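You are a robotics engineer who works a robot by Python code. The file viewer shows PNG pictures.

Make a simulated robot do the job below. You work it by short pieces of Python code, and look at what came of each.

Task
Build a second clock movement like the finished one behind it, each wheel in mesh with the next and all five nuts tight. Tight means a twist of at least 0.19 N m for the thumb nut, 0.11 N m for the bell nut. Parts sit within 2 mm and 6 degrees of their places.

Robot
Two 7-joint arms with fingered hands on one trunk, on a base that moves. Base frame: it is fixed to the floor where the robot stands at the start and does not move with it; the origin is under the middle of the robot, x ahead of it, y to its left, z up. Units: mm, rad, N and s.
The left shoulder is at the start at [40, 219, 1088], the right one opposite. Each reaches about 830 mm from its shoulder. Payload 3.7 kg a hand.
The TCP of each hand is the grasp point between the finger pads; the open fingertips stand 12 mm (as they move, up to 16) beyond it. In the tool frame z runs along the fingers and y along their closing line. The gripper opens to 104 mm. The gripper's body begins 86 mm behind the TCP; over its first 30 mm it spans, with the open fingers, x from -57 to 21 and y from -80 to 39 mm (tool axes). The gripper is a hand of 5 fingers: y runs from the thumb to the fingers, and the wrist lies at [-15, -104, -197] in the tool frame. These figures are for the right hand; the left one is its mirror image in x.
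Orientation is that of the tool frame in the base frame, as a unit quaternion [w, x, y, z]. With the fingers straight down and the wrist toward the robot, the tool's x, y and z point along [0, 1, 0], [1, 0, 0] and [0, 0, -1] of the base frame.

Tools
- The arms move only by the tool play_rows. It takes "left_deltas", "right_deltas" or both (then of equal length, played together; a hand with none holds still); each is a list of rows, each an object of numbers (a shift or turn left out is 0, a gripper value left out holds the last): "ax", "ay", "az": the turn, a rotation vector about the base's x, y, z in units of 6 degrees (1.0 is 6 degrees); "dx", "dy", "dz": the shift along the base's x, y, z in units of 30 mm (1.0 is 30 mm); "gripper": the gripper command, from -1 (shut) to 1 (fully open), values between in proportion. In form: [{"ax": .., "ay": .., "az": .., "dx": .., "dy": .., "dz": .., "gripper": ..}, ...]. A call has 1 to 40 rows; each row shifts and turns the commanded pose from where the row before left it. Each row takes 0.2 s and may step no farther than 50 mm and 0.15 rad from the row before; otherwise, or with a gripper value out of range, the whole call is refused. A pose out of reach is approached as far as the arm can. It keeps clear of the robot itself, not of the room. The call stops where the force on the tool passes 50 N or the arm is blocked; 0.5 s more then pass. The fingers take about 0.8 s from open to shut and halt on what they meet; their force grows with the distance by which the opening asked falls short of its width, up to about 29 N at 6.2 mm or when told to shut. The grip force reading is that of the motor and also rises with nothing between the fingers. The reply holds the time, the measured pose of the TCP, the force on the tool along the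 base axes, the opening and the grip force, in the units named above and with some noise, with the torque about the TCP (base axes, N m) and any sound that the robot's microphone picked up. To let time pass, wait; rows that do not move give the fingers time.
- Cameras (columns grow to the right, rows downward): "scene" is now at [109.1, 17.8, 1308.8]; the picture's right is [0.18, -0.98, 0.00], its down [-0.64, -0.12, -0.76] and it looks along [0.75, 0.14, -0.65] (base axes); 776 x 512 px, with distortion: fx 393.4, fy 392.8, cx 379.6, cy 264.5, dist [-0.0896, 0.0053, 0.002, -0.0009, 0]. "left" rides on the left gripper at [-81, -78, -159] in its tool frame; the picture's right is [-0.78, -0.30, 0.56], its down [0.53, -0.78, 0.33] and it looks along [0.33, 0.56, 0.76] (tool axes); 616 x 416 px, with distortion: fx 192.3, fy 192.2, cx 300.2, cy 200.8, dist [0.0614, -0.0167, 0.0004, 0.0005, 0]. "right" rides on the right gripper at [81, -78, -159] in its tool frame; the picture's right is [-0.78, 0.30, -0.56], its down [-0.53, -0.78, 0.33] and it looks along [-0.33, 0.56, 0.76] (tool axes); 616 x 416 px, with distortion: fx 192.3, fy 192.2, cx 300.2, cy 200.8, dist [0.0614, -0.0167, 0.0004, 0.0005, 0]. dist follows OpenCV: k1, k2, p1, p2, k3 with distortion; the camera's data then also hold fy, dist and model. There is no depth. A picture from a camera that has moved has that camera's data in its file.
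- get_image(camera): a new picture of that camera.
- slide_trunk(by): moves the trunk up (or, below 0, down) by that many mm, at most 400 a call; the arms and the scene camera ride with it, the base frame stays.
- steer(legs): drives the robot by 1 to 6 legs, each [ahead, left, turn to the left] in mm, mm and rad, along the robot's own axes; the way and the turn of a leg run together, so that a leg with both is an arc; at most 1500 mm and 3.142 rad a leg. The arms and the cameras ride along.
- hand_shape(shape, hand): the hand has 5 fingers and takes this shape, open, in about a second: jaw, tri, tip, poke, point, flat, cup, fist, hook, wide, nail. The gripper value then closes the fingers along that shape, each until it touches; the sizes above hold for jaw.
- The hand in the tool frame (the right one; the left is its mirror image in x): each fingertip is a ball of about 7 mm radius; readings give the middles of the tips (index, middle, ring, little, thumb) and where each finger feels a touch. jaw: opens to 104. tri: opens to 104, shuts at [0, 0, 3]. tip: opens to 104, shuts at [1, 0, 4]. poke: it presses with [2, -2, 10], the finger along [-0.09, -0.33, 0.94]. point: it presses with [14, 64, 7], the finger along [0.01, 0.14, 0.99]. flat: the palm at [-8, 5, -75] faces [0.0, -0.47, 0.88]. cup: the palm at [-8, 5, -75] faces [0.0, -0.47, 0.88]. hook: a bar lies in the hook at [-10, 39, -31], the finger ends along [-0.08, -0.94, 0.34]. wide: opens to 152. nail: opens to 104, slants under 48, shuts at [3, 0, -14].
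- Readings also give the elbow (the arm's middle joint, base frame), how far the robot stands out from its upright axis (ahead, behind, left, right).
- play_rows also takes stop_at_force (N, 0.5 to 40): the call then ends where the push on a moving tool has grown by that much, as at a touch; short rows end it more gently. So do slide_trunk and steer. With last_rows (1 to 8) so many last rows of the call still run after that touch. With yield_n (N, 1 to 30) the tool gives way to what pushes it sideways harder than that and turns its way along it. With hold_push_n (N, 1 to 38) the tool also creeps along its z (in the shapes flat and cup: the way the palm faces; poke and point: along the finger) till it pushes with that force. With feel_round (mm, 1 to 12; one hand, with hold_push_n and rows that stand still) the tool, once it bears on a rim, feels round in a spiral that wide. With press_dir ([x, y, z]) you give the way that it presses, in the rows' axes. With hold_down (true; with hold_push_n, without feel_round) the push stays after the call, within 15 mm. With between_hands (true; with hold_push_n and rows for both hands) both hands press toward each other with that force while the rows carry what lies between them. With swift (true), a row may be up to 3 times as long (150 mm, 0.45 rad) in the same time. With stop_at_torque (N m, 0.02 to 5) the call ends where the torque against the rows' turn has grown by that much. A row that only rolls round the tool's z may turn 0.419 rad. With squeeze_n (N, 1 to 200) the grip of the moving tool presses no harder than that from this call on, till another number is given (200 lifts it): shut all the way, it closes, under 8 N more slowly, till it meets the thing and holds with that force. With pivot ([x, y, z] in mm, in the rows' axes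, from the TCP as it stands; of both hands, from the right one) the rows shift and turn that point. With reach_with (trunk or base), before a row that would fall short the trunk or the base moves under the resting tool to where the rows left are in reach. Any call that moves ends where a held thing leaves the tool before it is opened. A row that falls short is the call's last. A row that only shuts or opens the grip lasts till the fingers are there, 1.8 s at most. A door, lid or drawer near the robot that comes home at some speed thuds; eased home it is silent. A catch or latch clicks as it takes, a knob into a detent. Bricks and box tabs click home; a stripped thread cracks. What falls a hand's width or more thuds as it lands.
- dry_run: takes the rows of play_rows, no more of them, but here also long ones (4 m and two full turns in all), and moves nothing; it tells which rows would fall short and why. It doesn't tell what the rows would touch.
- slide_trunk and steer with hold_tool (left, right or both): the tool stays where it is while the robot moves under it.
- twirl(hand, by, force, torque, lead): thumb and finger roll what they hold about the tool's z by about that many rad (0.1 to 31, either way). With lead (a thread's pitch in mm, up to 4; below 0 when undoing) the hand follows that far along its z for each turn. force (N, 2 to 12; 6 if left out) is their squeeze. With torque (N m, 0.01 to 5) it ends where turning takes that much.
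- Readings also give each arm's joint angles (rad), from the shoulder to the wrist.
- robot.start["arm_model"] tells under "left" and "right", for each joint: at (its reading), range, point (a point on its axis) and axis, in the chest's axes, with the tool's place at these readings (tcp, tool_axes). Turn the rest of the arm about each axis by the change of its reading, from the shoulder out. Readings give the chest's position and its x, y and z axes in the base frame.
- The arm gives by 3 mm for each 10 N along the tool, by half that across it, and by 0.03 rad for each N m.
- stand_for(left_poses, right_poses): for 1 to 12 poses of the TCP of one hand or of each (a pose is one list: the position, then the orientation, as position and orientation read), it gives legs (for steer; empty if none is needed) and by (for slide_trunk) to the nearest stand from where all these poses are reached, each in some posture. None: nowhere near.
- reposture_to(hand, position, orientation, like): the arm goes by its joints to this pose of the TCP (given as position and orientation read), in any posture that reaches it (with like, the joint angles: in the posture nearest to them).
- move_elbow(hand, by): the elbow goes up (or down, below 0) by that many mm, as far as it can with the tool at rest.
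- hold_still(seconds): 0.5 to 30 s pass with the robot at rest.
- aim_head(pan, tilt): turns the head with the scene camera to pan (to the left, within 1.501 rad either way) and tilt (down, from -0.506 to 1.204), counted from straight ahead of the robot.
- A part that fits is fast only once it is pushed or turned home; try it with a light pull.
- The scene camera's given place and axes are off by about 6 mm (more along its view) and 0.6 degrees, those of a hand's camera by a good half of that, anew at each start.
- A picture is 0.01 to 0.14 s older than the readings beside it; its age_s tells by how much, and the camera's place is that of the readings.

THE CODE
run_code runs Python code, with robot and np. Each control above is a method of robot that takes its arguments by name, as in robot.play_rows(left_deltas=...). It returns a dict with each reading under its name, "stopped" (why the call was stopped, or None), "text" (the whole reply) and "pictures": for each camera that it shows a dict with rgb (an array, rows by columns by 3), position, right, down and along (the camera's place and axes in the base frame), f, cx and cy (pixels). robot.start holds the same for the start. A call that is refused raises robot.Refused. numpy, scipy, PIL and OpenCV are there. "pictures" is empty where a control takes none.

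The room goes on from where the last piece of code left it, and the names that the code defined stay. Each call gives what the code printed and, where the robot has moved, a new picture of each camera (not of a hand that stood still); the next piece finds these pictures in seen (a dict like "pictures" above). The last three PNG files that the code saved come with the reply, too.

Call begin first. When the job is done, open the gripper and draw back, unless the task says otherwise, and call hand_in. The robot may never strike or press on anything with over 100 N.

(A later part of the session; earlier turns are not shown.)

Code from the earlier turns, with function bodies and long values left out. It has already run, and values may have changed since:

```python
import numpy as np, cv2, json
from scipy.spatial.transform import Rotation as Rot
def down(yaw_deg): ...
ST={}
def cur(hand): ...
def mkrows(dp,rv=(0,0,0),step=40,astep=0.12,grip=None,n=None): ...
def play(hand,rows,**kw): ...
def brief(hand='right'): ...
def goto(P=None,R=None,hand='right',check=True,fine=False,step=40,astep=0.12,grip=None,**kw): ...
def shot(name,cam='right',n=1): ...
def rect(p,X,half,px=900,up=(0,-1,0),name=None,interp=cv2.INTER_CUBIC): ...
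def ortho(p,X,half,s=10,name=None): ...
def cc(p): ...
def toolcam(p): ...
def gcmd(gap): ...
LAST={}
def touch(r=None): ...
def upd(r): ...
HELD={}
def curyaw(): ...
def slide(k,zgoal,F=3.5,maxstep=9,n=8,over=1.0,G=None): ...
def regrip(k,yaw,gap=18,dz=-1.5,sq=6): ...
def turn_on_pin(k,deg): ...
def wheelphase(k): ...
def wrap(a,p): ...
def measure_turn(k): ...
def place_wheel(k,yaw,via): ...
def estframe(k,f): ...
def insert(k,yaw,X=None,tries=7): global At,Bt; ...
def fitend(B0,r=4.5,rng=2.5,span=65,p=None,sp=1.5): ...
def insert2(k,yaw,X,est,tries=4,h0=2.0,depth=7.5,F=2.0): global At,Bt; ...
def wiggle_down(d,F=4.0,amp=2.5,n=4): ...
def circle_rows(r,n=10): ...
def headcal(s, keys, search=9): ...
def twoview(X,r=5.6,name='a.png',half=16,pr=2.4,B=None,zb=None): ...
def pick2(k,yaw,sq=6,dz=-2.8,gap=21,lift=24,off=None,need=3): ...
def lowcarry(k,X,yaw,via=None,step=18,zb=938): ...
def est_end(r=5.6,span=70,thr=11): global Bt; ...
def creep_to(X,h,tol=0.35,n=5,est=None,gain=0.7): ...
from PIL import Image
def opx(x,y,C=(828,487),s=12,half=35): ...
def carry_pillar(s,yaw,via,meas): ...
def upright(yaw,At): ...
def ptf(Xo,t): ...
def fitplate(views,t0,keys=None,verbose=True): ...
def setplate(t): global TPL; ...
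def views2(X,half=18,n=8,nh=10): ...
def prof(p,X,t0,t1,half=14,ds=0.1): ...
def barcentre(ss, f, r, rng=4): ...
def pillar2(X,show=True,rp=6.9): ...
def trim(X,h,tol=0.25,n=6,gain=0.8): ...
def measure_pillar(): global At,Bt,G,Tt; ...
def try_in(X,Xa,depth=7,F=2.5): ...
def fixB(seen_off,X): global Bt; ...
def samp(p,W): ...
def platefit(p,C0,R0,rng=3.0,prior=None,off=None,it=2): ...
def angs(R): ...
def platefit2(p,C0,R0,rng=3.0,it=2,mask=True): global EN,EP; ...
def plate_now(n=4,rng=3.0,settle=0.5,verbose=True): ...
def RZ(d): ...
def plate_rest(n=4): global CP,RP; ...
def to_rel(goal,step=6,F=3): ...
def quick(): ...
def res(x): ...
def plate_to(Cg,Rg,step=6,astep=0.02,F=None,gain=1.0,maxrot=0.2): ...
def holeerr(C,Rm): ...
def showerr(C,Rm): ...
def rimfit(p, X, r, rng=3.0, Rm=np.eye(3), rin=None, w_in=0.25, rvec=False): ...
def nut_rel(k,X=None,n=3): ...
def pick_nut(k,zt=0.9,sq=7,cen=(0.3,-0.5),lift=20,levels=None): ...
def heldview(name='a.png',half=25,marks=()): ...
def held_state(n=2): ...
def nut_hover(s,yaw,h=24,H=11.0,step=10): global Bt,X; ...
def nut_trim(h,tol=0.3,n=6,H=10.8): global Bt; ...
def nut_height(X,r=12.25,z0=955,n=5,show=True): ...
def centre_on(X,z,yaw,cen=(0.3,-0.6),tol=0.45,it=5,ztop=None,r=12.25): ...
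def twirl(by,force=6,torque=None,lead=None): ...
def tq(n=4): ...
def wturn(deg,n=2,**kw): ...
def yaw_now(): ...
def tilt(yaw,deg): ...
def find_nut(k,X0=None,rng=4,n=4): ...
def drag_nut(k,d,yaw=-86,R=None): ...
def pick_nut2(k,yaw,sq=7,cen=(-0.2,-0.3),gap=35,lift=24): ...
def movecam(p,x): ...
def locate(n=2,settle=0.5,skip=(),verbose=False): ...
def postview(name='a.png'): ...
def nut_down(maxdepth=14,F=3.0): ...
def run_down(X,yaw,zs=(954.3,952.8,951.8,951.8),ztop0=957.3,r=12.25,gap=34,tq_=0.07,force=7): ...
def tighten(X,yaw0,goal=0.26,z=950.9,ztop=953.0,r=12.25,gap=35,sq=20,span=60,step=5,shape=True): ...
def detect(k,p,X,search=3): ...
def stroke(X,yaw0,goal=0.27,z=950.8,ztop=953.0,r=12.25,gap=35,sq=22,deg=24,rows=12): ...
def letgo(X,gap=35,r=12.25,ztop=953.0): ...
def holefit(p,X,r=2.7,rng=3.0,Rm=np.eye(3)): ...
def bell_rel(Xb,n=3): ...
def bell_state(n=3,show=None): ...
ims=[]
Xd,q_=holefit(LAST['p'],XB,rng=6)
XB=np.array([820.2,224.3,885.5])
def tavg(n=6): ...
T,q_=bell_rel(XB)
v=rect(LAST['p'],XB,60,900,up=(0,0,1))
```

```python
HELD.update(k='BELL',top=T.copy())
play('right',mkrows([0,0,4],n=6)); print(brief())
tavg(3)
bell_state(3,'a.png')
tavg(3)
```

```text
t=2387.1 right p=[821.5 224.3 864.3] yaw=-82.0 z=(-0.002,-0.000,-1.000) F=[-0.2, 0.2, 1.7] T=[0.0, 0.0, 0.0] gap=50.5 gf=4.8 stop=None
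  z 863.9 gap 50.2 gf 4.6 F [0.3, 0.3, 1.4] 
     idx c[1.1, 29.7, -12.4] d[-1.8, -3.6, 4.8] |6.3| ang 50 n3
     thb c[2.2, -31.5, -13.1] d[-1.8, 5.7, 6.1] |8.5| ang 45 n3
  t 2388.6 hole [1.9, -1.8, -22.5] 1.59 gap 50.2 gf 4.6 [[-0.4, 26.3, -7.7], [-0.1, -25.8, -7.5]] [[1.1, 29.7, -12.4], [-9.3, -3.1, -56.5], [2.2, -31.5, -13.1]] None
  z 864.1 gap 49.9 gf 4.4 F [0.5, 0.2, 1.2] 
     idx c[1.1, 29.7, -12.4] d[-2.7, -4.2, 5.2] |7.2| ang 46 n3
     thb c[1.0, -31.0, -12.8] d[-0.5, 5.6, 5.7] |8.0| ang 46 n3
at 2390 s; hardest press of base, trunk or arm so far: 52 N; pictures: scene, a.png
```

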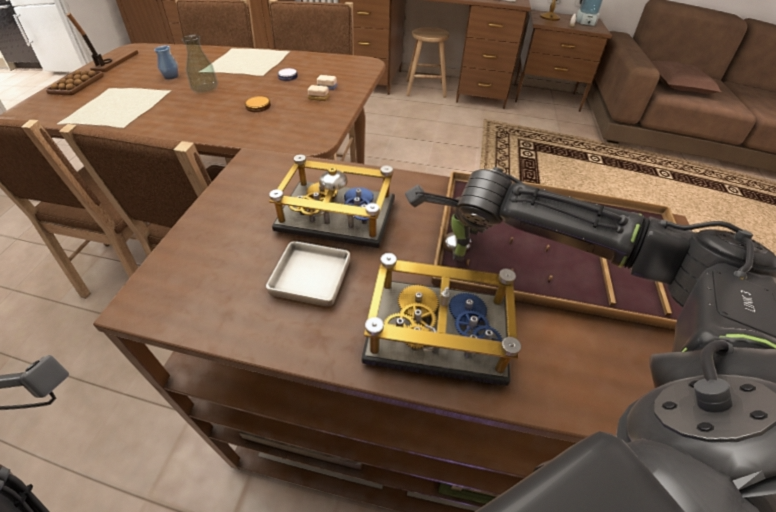

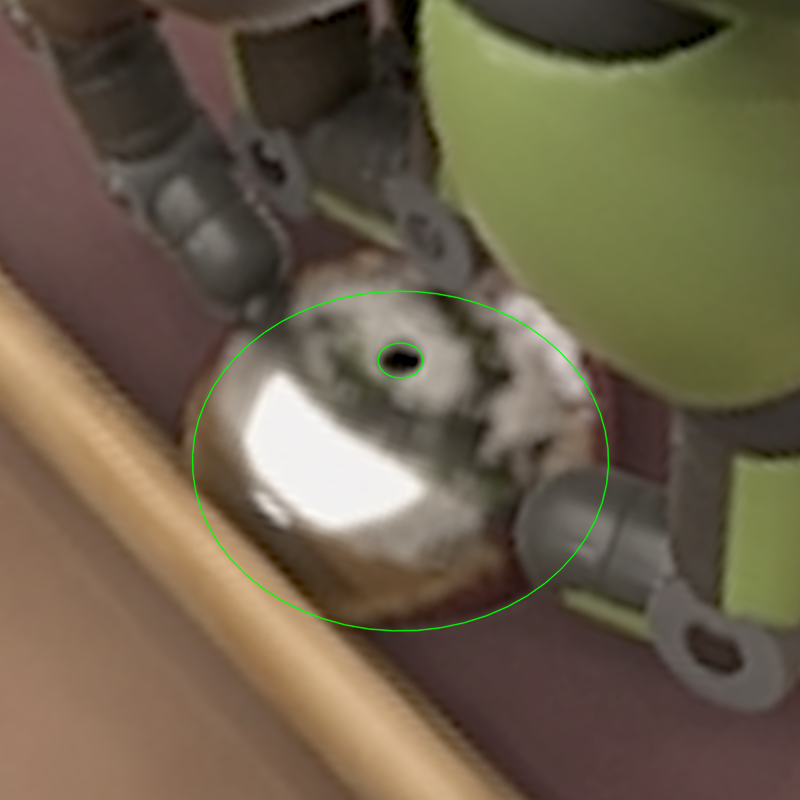

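```python
play('right',mkrows([0,0,0],n=8),hold_push_n=5,press_dir=[0,0,-1]); print(brief())
tavg(3)
play('right',mkrows([0,0,0],grip=-1,n=1)+mkrows([0,0,0],n=6),hold_push_n=5,press_dir=[0,0,-1],squeeze_n=10); print(brief())
tavg(3)
play('right',mkrows([0,0,0],n=8),hold_push_n=8,press_dir=[0,0,-1]); print(brief())
tavg(3)
bell_state(3,'a.png')
```

```text
t=2392.2 right p=[820.2 225.2 861.5] yaw=-82.2 z=(0.000,-0.002,-1.000) F=[1.0, 0.7, 2.9] T=[-0.02, -0.01, 0.01] gap=49.8 gf=2.6 stop=None
  z 861.4 gap 49.6 gf 2.8 F [0.1, 0.6, 4.0] 
     idx c[1.4, 30.3, -12.5] d[-1.6, -4.1, 3.8] |5.9| ang 41 n3
     thb c[1.0, -30.7, -13.7] d[-0.2, 4.5, 4.6] |6.4| ang 46 n3
t=2395.3 right p=[820.1 225.2 861. ] yaw=-82.2 z=(0.000,-0.002,-1.000) F=[1.0, 0.5, 4.7] T=[0.07, 0.01, -0.05] gap=49.0 gf=5.1 stop=None
  z 861.0 gap 49.0 gf 5.0 F [0.4, 0.2, 4.3] 
     idx c[1.4, 30.3, -12.5] d[-3.6, -4.1, 4.3] |7.0| ang 38 n3
     thb c[1.0, -30.7, -13.7] d[-1.2, 4.5, 4.5] |6.5| ang 44 n3
t=2398.6 right p=[822.4 224.8 859.9] yaw=-82.2 z=(0.000,-0.006,-1.000) F=[-1.9, 0.9, 8.2] T=[0.06, -0.03, 0.01] gap=49.0 gf=9.6 stop=None
  z 859.7 gap 48.8 gf 10.2 F [-1.3, 1.6, 7.8] 
     idx c[1.4, 30.3, -12.5] d[-3.6, -4.3, 4.7] |7.3| ang 40 n3
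     thb c[1.0, -30.7, -13.7] d[-1.6, 4.7, 5.5] |7.4| ang 48 n3
  t 2400.2 hole [0.5, -0.8, -22.5] 1.68 gap 48.8 gf 10.2 [[-2.4, 25.7, -7.9], [-0.5, -25.5, -8.3]] [[1.4, 30.3, -12.5], [-8.6, -2.3, -57.7], [1.0, -30.7, -13.7]] None
at 2400 s; hardest press of base, trunk or arm so far: 52 N; pictures: scene, a.png
```

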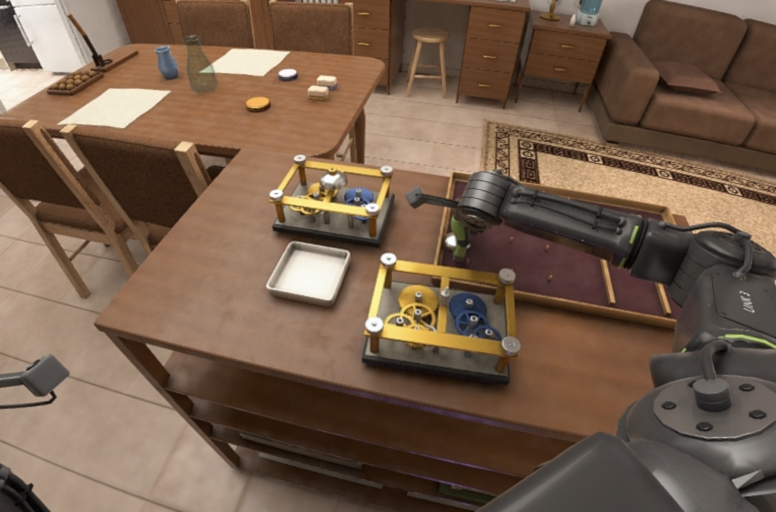

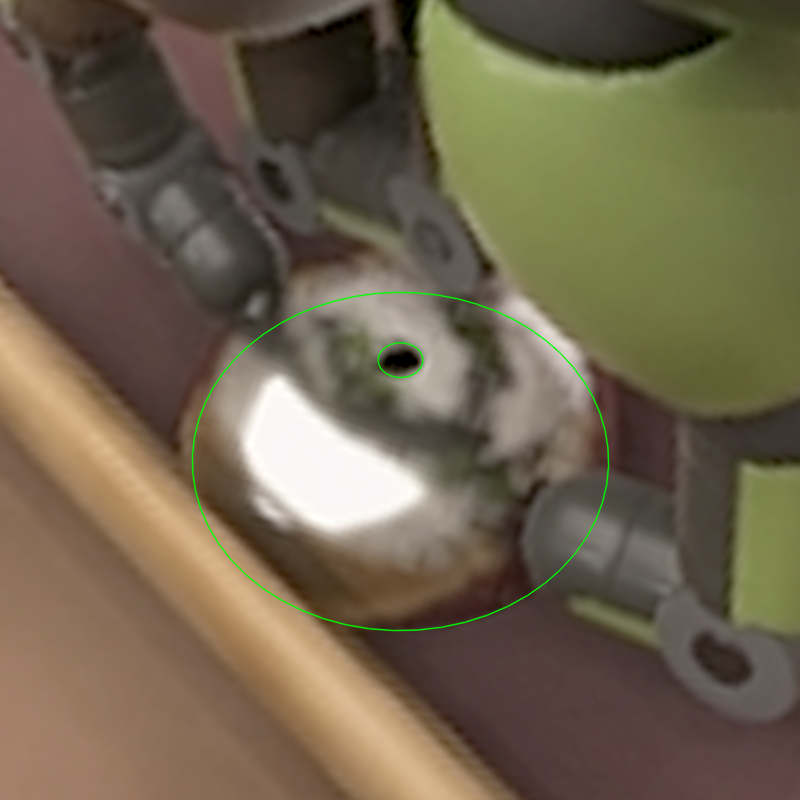

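```python
play('right',mkrows([0,0,3],n=2))
play('right',mkrows([0,0,8],grip=gcmd(62),n=4))
play('right',mkrows([0,0,45],step=8))
upd(robot.hand_shape(shape='tri',hand='right'))
play('right',mkrows([0,0,0],grip=gcmd(62),n=4))
locate(n=4,verbose=True); XB,q_=holefit(LAST['p'],XB,rng=6); print(XB,q_)
def bell_descend(cen=(0,-1.0),zs=(12,-3),R=None):
    for z_ in zs:
        for i in range(3):
            T,q_=bell_rel(XB)
            e=T-np.array([cen[0],cen[1],z_])
            if np.abs(e[:2]).max()<0.9 and abs(e[2])<1.5: break
            play('right',mkrows(LAST['R']@e*(1 if abs(e[2])>2 else 0.85),step=4),stop_at_force=3)
            if ST['stopped']: print(brief(),touch()); return False
    play('right',mkrows([0,0,-9],n=12),stop_at_force=2.5); print(brief(),touch())
    return True
bell_descend()
play('right',mkrows([0,0,0],n=6),hold_push_n=6,press_dir=[0,0,-1]); tavg(4)
play('right',mkrows([0,0,0],n=5),hold_push_n=2,press_dir=[0,0,-1]); tavg(2)
play('right',mkrows([0,0,0],grip=-1,n=1)+mkrows([0,0,0],n=3),hold_push_n=2,press_dir=[0,0,-1],squeeze_n=4); tavg(6)
T,q_=bell_rel(XB); HELD.update(k='BELL',top=T.copy())
```

```text
loc [820.4 225.4 913. ] read [819.8 226.  912.4] cam [820.5 224.3 913.5] n 2 rms 0.07
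[821.6 226.5 885.5] 1.7478704452514648
   hole in tool [1.37, -0.92, 27.48] at [821.6, 226.5, 885.5] q 1.75 loc 2 z 913.0 912.4
   hole in tool [1.08, -1.65, 13.08] at [822.2, 226.9, 885.5] q 1.51 loc 2 z 898.6 898.6
   hole in tool [0.75, -1.52, 11.06] at [823.0, 226.9, 885.5] q 1.41 loc 2 z 896.6 897.3
   hole in tool [0.74, -1.53, 11.09] at [823.0, 226.9, 885.5] q 1.42 loc 2 z 896.6 897.3
   hole in tool [-0.63, -0.52, -2.04] at [823.0, 226.9, 885.5] q 1.28 loc 1 z 883.5 884.1
t=2415.0 right p=[824.8 227.  877.3] yaw=-82.2 z=(-0.002,-0.002,-1.000) F=[0.0, -0.1, 0.6] T=[0.0, -0.01, 0.01] gap=62.8 gf=0.0 stop=stopped in row 12 (right hand): the force on the tool changed by as much as was asked; the commanded pose now lies on the row's line, as far along as the tool got None
  z 876.6 gap 61.5 gf 0.1 F [0.1, 1.2, 6.0] 
     idx c[9.1, 37.9, 3.2] -
     mid c[-8.3, 38.0, 4.0] d[-3.2, -0.7, 8.0] |8.6| ang 68 n4
     thb c[-0.5, -39.1, 2.9] d[4.8, -4.3, 8.6] |10.7| ang 53 n4
  z 877.1 gap 61.9 gf 0.1 F [-0.7, 0.3, 2.6] 
     idx c[9.1, 37.9, 3.2] -
     mid c[-8.4, 38.4, 4.6] d[-3.3, -0.1, 7.5] |8.2| ang 66 n2
     thb c[-0.5, -39.1, 2.9] d[4.3, -3.6, 8.6] |10.3| ang 57 n1
  z 877.4 gap 47.3 gf 4.1 F [-0.1, -0.1, 0.8] 
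     idx c[9.0, 29.8, 3.0] d[-1.9, -4.8, 1.8] |5.5| ang 19 n6
     mid c[-9.1, 31.5, 4.0] d[-0.8, -5.5, 1.3] |5.7| ang 13 n6
     thb c[0.0, -31.9, 2.9] d[0.7, 5.1, 2.4] |5.6| ang 25 n6
code25:27: RuntimeWarning: overflow encountered in cast
  m=projf(p,W.reshape(-1,3)).reshape(n,n,2).astype(np.float32)
   hole in tool [-2.02, -1.48, -7.31] at [820.4, 227.5, 885.5] q 1.34 loc 0 z 878.2 877.4
at 2426 s; hardest press of base, trunk or arm so far: 52 N; pictures: scene, right
```

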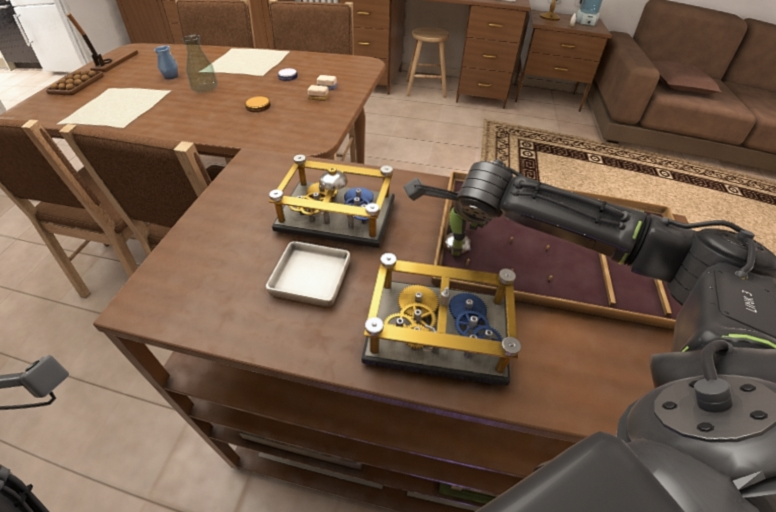

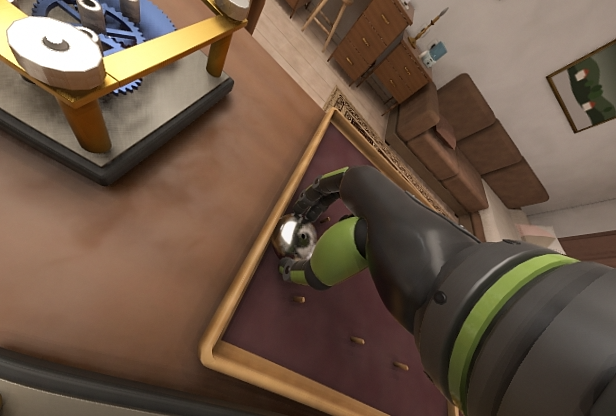

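```python
for i in range(3):
    play('right',mkrows([0,0,1.5],n=3)); print(brief())
    tavg(3); bell_state(2,'a.png')
    if ST['right_finger_gap']<43: break
```

```text
t=2427.1 right p=[823.3 227.1 877.6] yaw=-82.1 z=(0.000,-0.002,-1.000) F=[-0.1, 0.9, 0.8] T=[0.02, -0.01, 0.04] gap=46.7 gf=4.3 stop=None
  z 879.6 gap 45.3 gf 3.8 F [0.4, 0.0, 1.9] 
     idx c[8.1, 27.9, 3.8] d[-2.2, -2.9, 3.2] |4.8| ang 41 n3
     mid c[-8.2, 30.3, 4.0] d[-0.2, -3.9, 3.3] |5.1| ang 40 n3
     thb c[0.9, -31.1, 2.7] d[-0.3, 5.0, 4.1] |6.5| ang 39 n3
  t 2428.6 hole [-1.5, -2.0, -7.3] 1.34 gap 45.3 gf 3.8 [[5.6, 24.5, 7.1], [-7.9, 26.4, 7.3], [0.8, -25.7, 7.5]] [[8.1, 27.9, 3.8], [-8.0, 30.3, 4.1], [0.9, -31.1, 2.7]] None
t=2429.2 right p=[824.1 225.7 879.8] yaw=-82.1 z=(-0.002,-0.002,-1.000) F=[0.6, -0.2, 1.5] T=[-0.03, -0.03, 0.02] gap=45.3 gf=4.1 stop=None
  z 879.9 gap 45.0 gf 3.9 F [0.4, -0.4, 1.8] 
     idx c[8.1, 27.9, 3.8] d[-1.6, -3.4, 3.0] |4.8| ang 39 n3
     mid c[-8.0, 30.3, 4.1] d[0.4, -4.5, 2.8] |5.3| ang 32 n3
     thb c[0.8, -30.1, 3.0] d[0.2, 5.1, 4.1] |6.6| ang 39 n3
  t 2430.7 hole [-1.1, -2.0, -7.3] 1.37 gap 45.0 gf 3.9 [[6.1, 24.3, 6.6], [-7.9, 25.4, 6.8], [0.8, -25.0, 7.5]] [[8.1, 27.9, 3.8], [-8.0, 30.3, 4.1], [0.8, -30.1, 3.0]] None
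t=2431.8 right p=[825.4 226.6 881.1] yaw=-82.1 z=(-0.002,-0.002,-1.000) F=[-0.9, -0.1, 1.6] T=[0.06, 0.01, 0.01] gap=41.3 gf=4.1 stop=None
  z 881.2 gap 40.8 gf 4.4 F [-0.1, 0.3, 2.3] 
     idx c[8.9, 24.2, 4.2] d[-2.9, -2.0, 3.8] |5.2| ang 48 n3
     mid c[-8.8, 27.1, 4.0] d[0.1, -3.9, 2.9] |4.9| ang 37 n3
     thb c[-0.1, -27.8, 1.5] d[-0.2, 5.0, 4.2] |6.6| ang 40 n3
  t 2433.3 hole [-0.7, -3.8, -7.3] 1.26 gap 40.8 gf 4.4 [[6.4, 22.1, 8.2], [-9.0, 23.1, 7.0], [-0.1, -22.8, 5.9]] [[8.9, 24.2, 4.2], [-8.6, 27.3, 3.9], [-0.1, -27.8, 1.5]] None
at 2433 s; hardest press of base, trunk or arm so far: 52 N; pictures: scene, right, a.png
```

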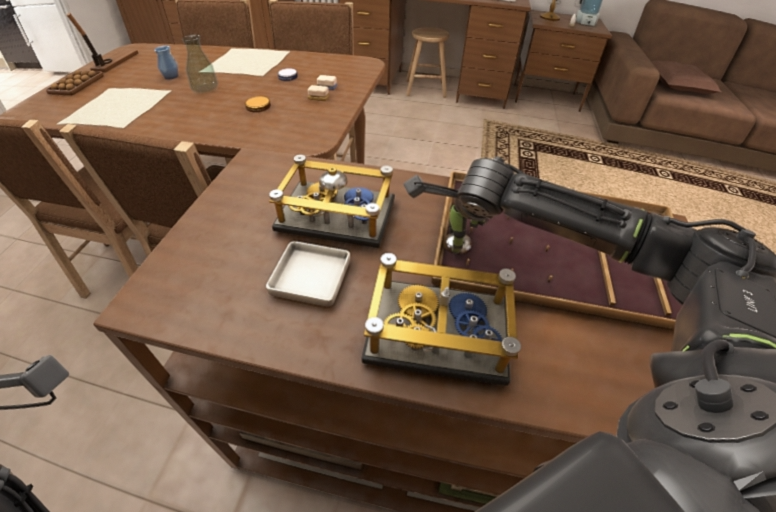

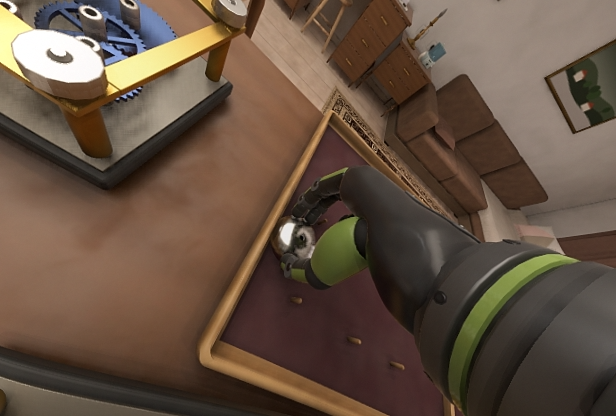

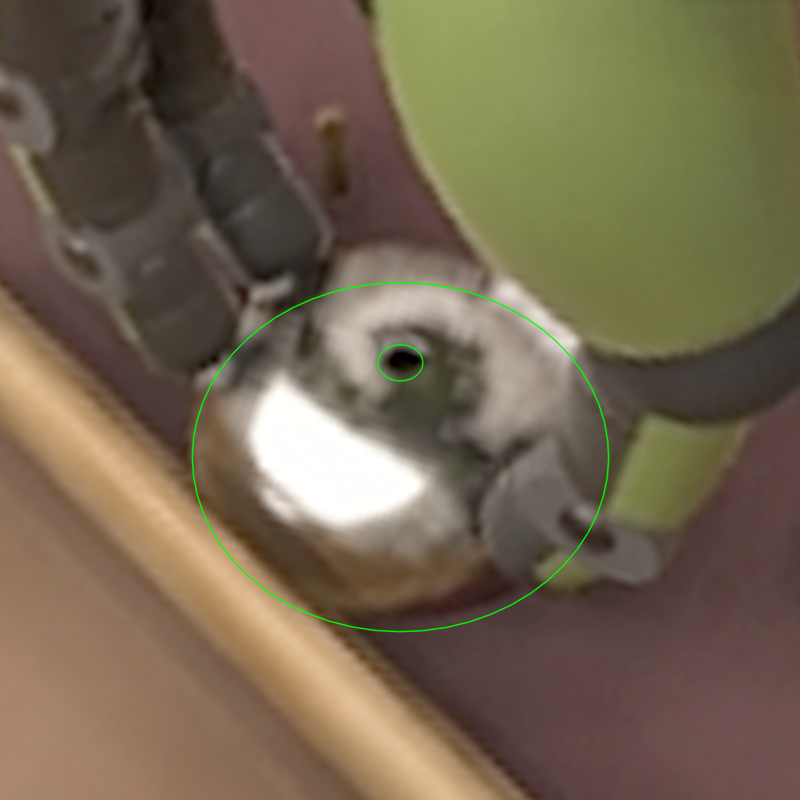

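```python
play('right',mkrows([0,0,0],grip=gcmd(62),n=4))
play('right',mkrows([0,0,45],step=8))
locate(n=4,verbose=True); XB,q_=holefit(LAST['p'],XB,rng=6); print(XB,q_)
Image.fromarray(ortho(LAST['p'],np.array([760,200,866.]),110,s=4)).save('b.png')
upd(robot.hand_shape(shape='wide',hand='right'))
ims=[]
for g in (70,60,50,40):
    play('right',mkrows([0,0,0],grip=2*g/152-1,n=5))
    F_=[]
    for i in range(3):
        upd(robot.hold_still(seconds=0.5)); F_.append(ST['right_fingertips'])
    F_=np.mean(F_,0); print(g,ST['right_finger_gap'],np.round(F_,1).tolist())
    p=toolcam(cc(shot('tmp','right',4)))
    v=rect(p,np.array([0,0,-15.]),75,600,up=(0,0,-1)); v['rgb']=(255*(v['rgb']/255.)**0.6).astype(np.uint8)
    ims.append(v['rgb'])
Image.fromarray(np.vstack([np.hstack(ims[:2]),np.hstack(ims[2:])])).save('a.png')
```

```text
loc [824.1 226.  926.1] read [824.7 224.3 926.5] cam [824.4 224.6 926.8] n 2 rms 0.08
[820.6 226.9 885.5] 1.7772202491760254
70 69.6 [[6.5, 41.9, 3.8], [-10.9, 41.8, 3.5], [-26.5, 42.7, 0.2], [-41.9, 44.1, -13.4], [-0.5, -42.8, 2.9]]
60 59.3 [[5.3, 36.8, 3.0], [-11.7, 37.0, 4.2], [-26.8, 37.8, 0.2], [-42.6, 39.0, -12.1], [0.2, -38.4, 3.2]]
50 49.7 [[6.0, 32.0, 3.6], [-11.3, 32.2, 3.4], [-26.9, 32.8, 0.4], [-41.9, 33.9, -11.1], [0.0, -33.3, 3.4]]
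40 40.7 [[6.4, 27.8, 3.1], [-10.6, 28.8, 3.8], [-27.5, 28.4, -0.3], [-42.8, 28.7, -11.0], [-0.1, -28.6, 3.1]]
at 2452 s; hardest press of base, trunk or arm so far: 52 N; pictures: scene, right, b.png, a.png
```

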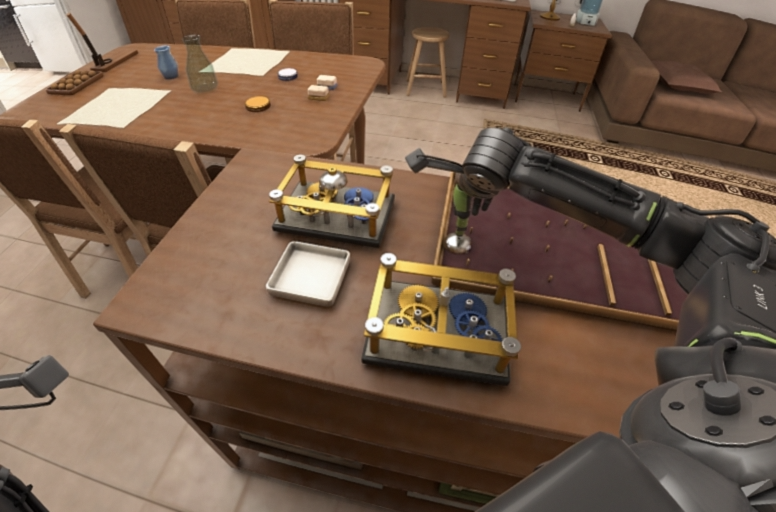

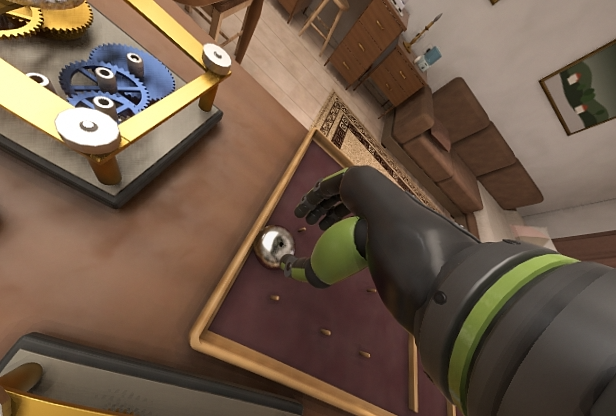

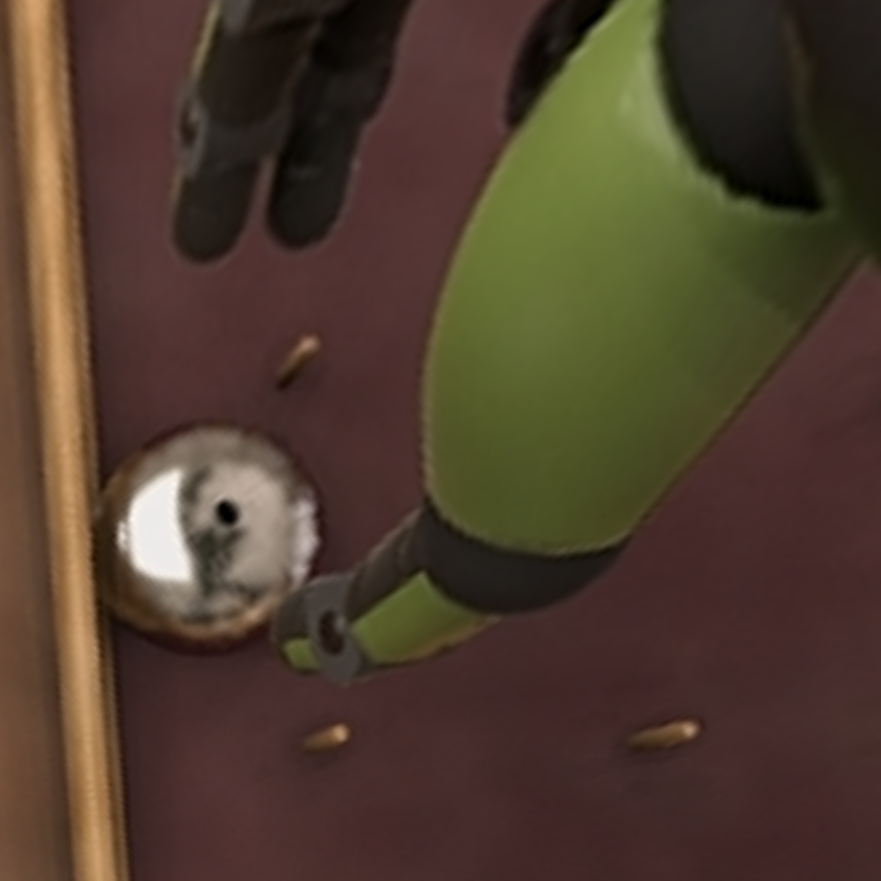

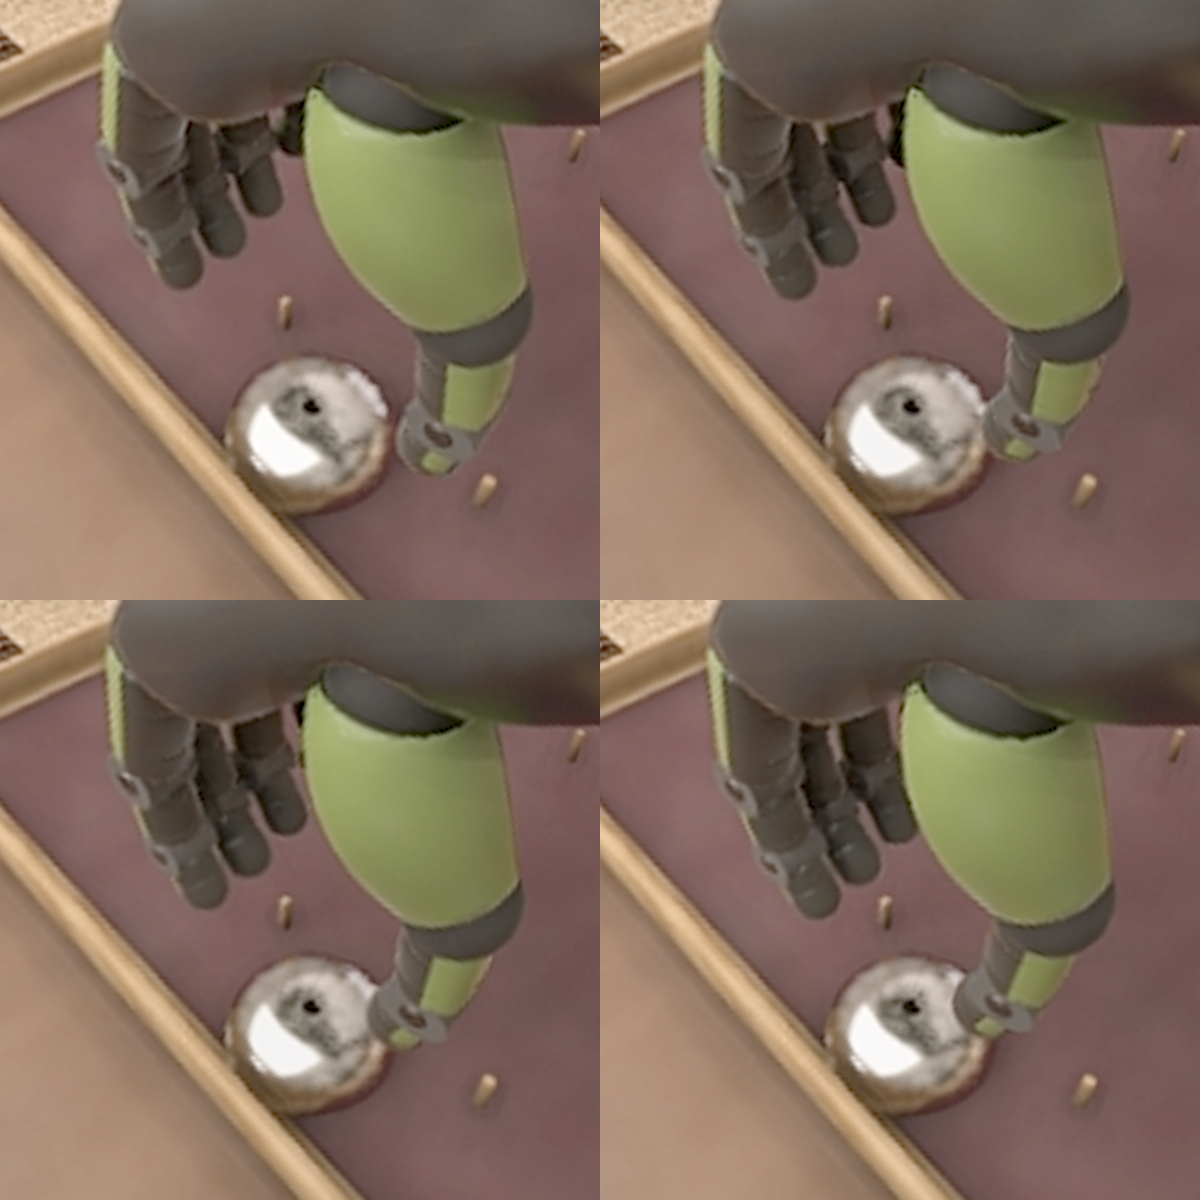

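```python
upd(robot.hand_shape(shape='tri',hand='right'))
play('right',mkrows([0,0,0],grip=gcmd(60),n=4))
Rb=down(-82)@Rot.from_euler('y',-2.0,degrees=True).as_matrix()
print(Rb.round(3))
P,R=cur('right'); assert goto([XB[0],XB[1],915],Rb,step=10,astep=0.05)
bell_descend(cen=(0.2,-1.0))
play('right',mkrows([0,0,0],grip=gcmd(53),n=3))
play('right',mkrows([0,0,0],n=6),hold_push_n=6,press_dir=[0,0,-1]); tavg(4)
play('right',mkrows([0,0,0],n=6),hold_push_n=14,press_dir=[0,0,-1]); tavg(4)
T,q_=bell_rel(XB)
```

```text
[[ 1.   0.1 -0. ]
 [ 0.1 -1.  -0. ]
 [-0.   0.  -1. ]]
   hole in tool [1.91, 1.62, 29.75] at [820.0, 227.3, 885.5] q 1.83 loc 2 z 915.3 915.3
   hole in tool [0.7, -1.52, 11.03] at [821.0, 227.5, 885.5] q 1.53 loc 2 z 896.5 896.9
   hole in tool [0.64, -1.6, 11.07] at [821.0, 227.5, 885.5] q 1.52 loc 2 z 896.6 897.0
   hole in tool [-0.36, -0.0, -0.34] at [819.8, 226.5, 885.5] q 1.27 loc 0 z 885.2 883.5
   hole in tool [1.6, -2.8, -5.18] at [820.8, 226.3, 885.5] q 1.19 loc 0 z 880.4 880.9
t=2464.8 right p=[822.6 227.4 877.9] yaw=-82.1 z=(-0.034,-0.004,-0.999) F=[0.3, -0.1, -0.7] T=[-0.01, -0.01, -0.02] gap=61.1 gf=0.2 stop=stopped in row 12 (right hand): the force on the tool changed by as much as was asked; the commanded pose now lies on the row's line, as far along as the tool got None
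  z 878.0 gap 54.2 gf 0.2 F [0.2, -0.1, 5.3] 
     idx c[8.5, 33.6, 3.9] d[4.1, 2.1, 8.1] |9.3| ang 60 n4
     thb c[0.2, -34.4, 3.0] d[3.9, -4.4, 8.9] |10.7| ang 57 n3
  z 878.6 gap 53.2 gf 0.1 F [-0.4, 2.0, 14.1] 
     idx c[9.0, 33.6, 4.0] d[4.2, 2.3, 8.0] |9.3| ang 59 n4
     thb c[-0.7, -35.2, 2.7] d[3.8, -4.6, 9.5] |11.2| ang 58 n4
   hole in tool [-2.19, -0.59, -6.97] at [821.0, 226.1, 885.5] q 1.29 loc 0 z 878.5 877.0
at 2474 s; hardest press of base, trunk or arm so far: 52 N; pictures: scene, right
```

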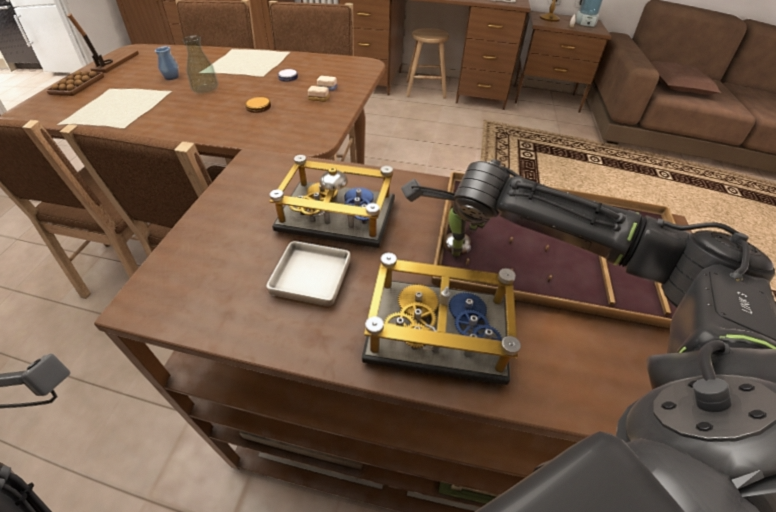

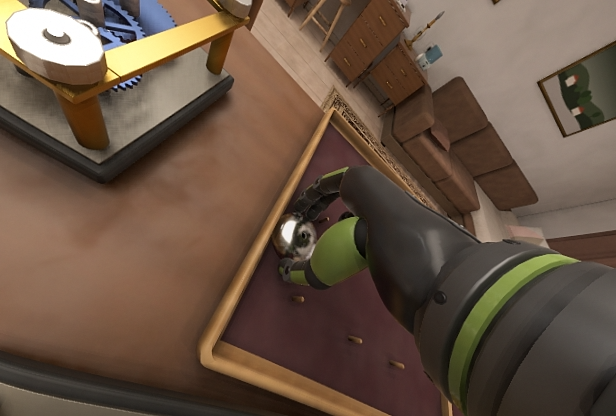

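```python
play('right',mkrows([0,0,0],n=4),hold_push_n=2,press_dir=[0,0,-1])
play('right',mkrows([0,0,3],n=2))
Rb=down(-82)@Rot.from_euler('y',-0.6,degrees=True).as_matrix()
P,R=cur('right'); T,q_=bell_rel(XB)
play('right',mkrows(R@np.array([T[0]-0.3,0,0]),Rot.from_matrix(Rb@R.T).as_rotvec(),n=2))
play('right',mkrows([0,0,-5],n=6),stop_at_force=2.5)
play('right',mkrows([0,0,0],n=6),hold_push_n=8,press_dir=[0,0,-1]); print(brief()); tavg(3)
play('right',mkrows([0,0,0],n=4),hold_push_n=3,press_dir=[0,0,-1])
play('right',mkrows([0,0,0],grip=-1,n=1)+mkrows([0,0,0],n=2),hold_push_n=3,press_dir=[0,0,-1],squeeze_n=3); tavg(4)
play('right',mkrows([0,0,0],n=8),hold_push_n=15,press_dir=[0,0,-1]); tavg(3)
play('right',mkrows([0,0,0],grip=-1,n=1)+mkrows([0,0,0],n=4),hold_push_n=15,press_dir=[0,0,-1],squeeze_n=9); tavg(4)
T,q_=bell_rel(XB); HELD.update(k='BELL',top=T.copy())
```

```text
hole in tool [-1.58, -0.12, -5.73] at [820.4, 227.3, 885.5] q 1.34 loc 0 z 879.7 878.0
t=2481.1 right p=[820.1 226.  876.8] yaw=-82.0 z=(-0.007,-0.009,-1.000) F=[0.0, 1.8, 8.0] T=[0.22, 0.04, -0.01] gap=53.2 gf=0.0 stop=None
  z 876.7 gap 53.1 gf 0.1 F [-1.0, 0.8, 8.3] 
     idx c[8.7, 32.7, 4.5] d[4.0, 2.0, 7.1] |8.4| ang 58 n3
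     mid c[-8.1, 33.3, 4.6] d[-4.0, -0.5, 7.2] |8.3| ang 61 n3
     thb c[-0.7, -34.4, 3.1] d[4.9, -4.7, 8.9] |11.2| ang 53 n3
  z 877.0 gap 46.9 gf 3.4 F [0.1, -0.0, 2.8] 
     idx c[8.4, 31.5, 4.3] d[1.7, -1.9, 4.9] |5.5| ang 62 n4
     mid c[-8.1, 29.5, 4.1] d[-0.2, -4.2, 1.0] |4.3| ang 13 n4
     thb c[-0.4, -32.7, 3.9] d[1.3, 5.0, 2.2] |5.6| ang 23 n4
  z 876.2 gap 47.1 gf 2.7 F [-0.9, 0.1, 14.4] 
     idx c[8.4, 30.4, 3.9] d[2.6, -0.4, 6.0] |6.6| ang 66 n3
     mid c[-9.3, 29.9, 4.0] d[0.2, -5.1, 1.7] |5.4| ang 19 n3
     thb c[0.2, -31.3, 2.5] d[2.8, -3.2, 7.3] |8.4| ang 60 n3
  z 875.9 gap 46.4 gf 9.1 F [-1.8, 2.3, 14.9] 
     idx c[9.1, 29.1, 4.7] d[0.3, -2.7, 3.3] |4.3| ang 51 n4
     mid c[-8.9, 28.6, 4.1] d[-0.1, -4.1, 2.7] |4.9| ang 34 n4
     thb c[0.2, -31.3, 2.5] d[2.1, -1.8, 6.5] |7.1| ang 67 n4
   hole in tool [-0.86, -2.34, -7.96] at [819.2, 228.5, 885.5] q 1.39 loc 0 z 877.5 875.9
at 2494 s; hardest press of base, trunk or arm so far: 52 N; pictures: scene, right
```

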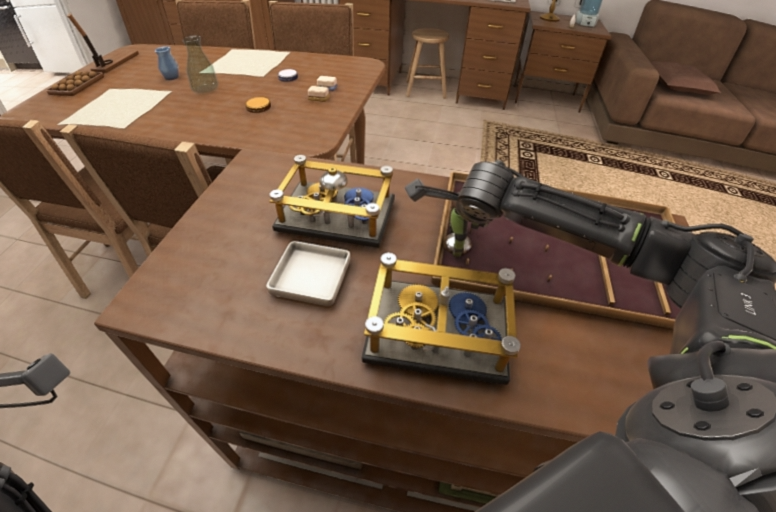

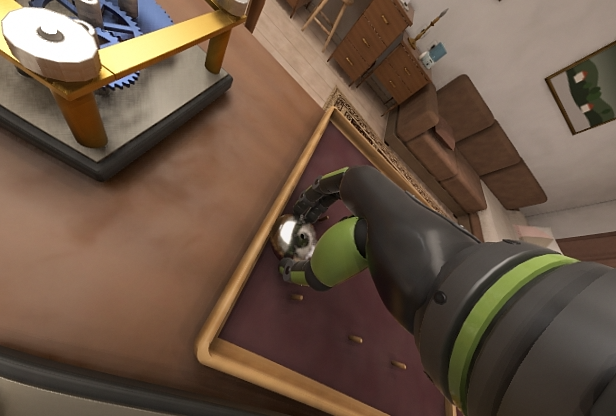

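```python
play('right',mkrows([0,0,9],n=3)); print(brief())
tavg(2); bell_state(2,'a.png'); tavg(2)
```

```text
t=2494.5 right p=[818.9 226.2 875.3] yaw=-82.0 z=(-0.012,-0.003,-1.000) F=[-0.4, -0.1, 1.6] T=[0.02, -0.04, 0.05] gap=45.5 gf=9.1 stop=None
  z 875.4 gap 45.6 gf 9.2 F [0.2, -0.3, 1.8] 
     idx c[9.1, 29.1, 4.7] d[-3.1, -3.7, 0.5] |4.8| ang 5 n2
     mid c[-8.4, 28.7, 4.4] d[0.0, -4.2, 1.0] |4.3| ang 13 n2
     thb c[0.9, -31.6, 3.1] d[0.1, 5.6, 1.8] |5.8| ang 18 n2
  t 2495.5 hole [0.0, -1.6, -8.0] 1.45 gap 45.6 gf 9.2 [[6.0, 25.0, 5.0], [-8.1, 24.2, 5.3], [0.6, -25.7, 4.5]] [[9.1, 29.1, 4.7], [-8.0, 28.8, 4.8], [0.9, -31.6, 3.1]] None
  z 875.4 gap 45.6 gf 9.4 F [-0.1, -0.6, 1.7] 
     idx c[9.1, 29.1, 4.7] d[-3.1, -4.0, 0.1] |5.1| ang 1 n2
     mid c[-8.0, 28.8, 4.8] d[0.5, -3.9, 0.0] |3.9| ang 1 n2
     thb c[0.9, -31.6, 3.1] d[-0.2, 5.7, 2.1] |6.0| ang 20 n2
at 2497 s; hardest press of base, trunk or arm so far: 52 N; pictures: scene, a.png
```

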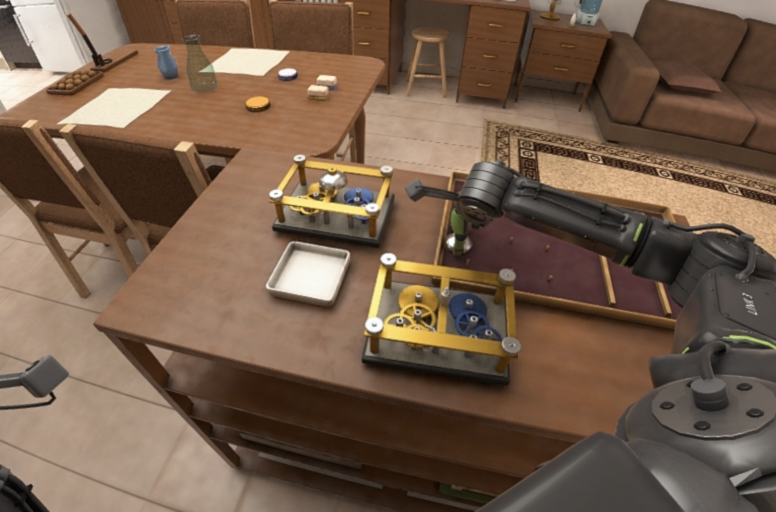

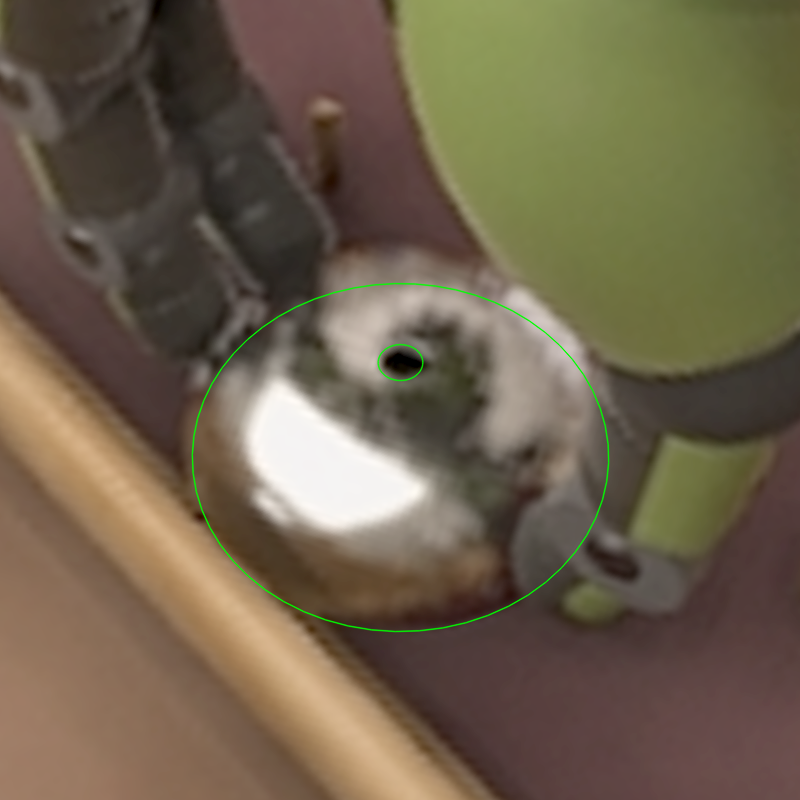

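```python
play('right',mkrows([0,0,7],n=3)); print(brief())
tavg(2); bell_state(2,'a.png'); tavg(2)
```

```text
t=2497.7 right p=[819.1 226.8 884.9] yaw=-81.9 z=(-0.012,-0.005,-1.000) F=[-0.1, -0.7, 2.3] T=[-0.03, -0.01, -0.02] gap=37.9 gf=5.3 stop=None
  z 884.3 gap 36.3 gf 4.5 F [-0.2, -1.0, 2.4] 
     idx c[8.9, 24.2, 3.9] d[-3.1, -4.4, 4.2] |6.9| ang 38 n2
     mid c[-7.6, 26.1, 4.6] d[3.4, -2.7, 6.4] |7.7| ang 56 n2
     thb c[0.8, -25.5, 2.4] d[-1.2, 4.6, 4.7] |6.7| ang 45 n2
  t 2498.7 hole [2.6, -5.0, -8.0] 1.22 gap 36.3 gf 4.5 [[6.1, 20.2, 8.2], [-4.3, 23.7, 11.3], [-0.5, -20.9, 6.5]] [[8.9, 24.2, 3.9], [-7.6, 26.1, 4.6], [0.8, -25.5, 2.4]] None
  z 884.3 gap 36.3 gf 5.0 F [0.1, -0.6, 2.6] 
     idx c[8.9, 24.2, 3.9] d[-2.9, -4.6, 4.2] |6.8| ang 37 n2
     mid c[-7.6, 26.1, 4.6] d[3.2, -2.0, 6.5] |7.5| ang 60 n2
     thb c[0.8, -25.5, 2.4] d[-0.8, 4.4, 5.3] |7.0| ang 50 n2
at 2500 s; hardest press of base, trunk or arm so far: 52 N; pictures: scene, right, a.png
```

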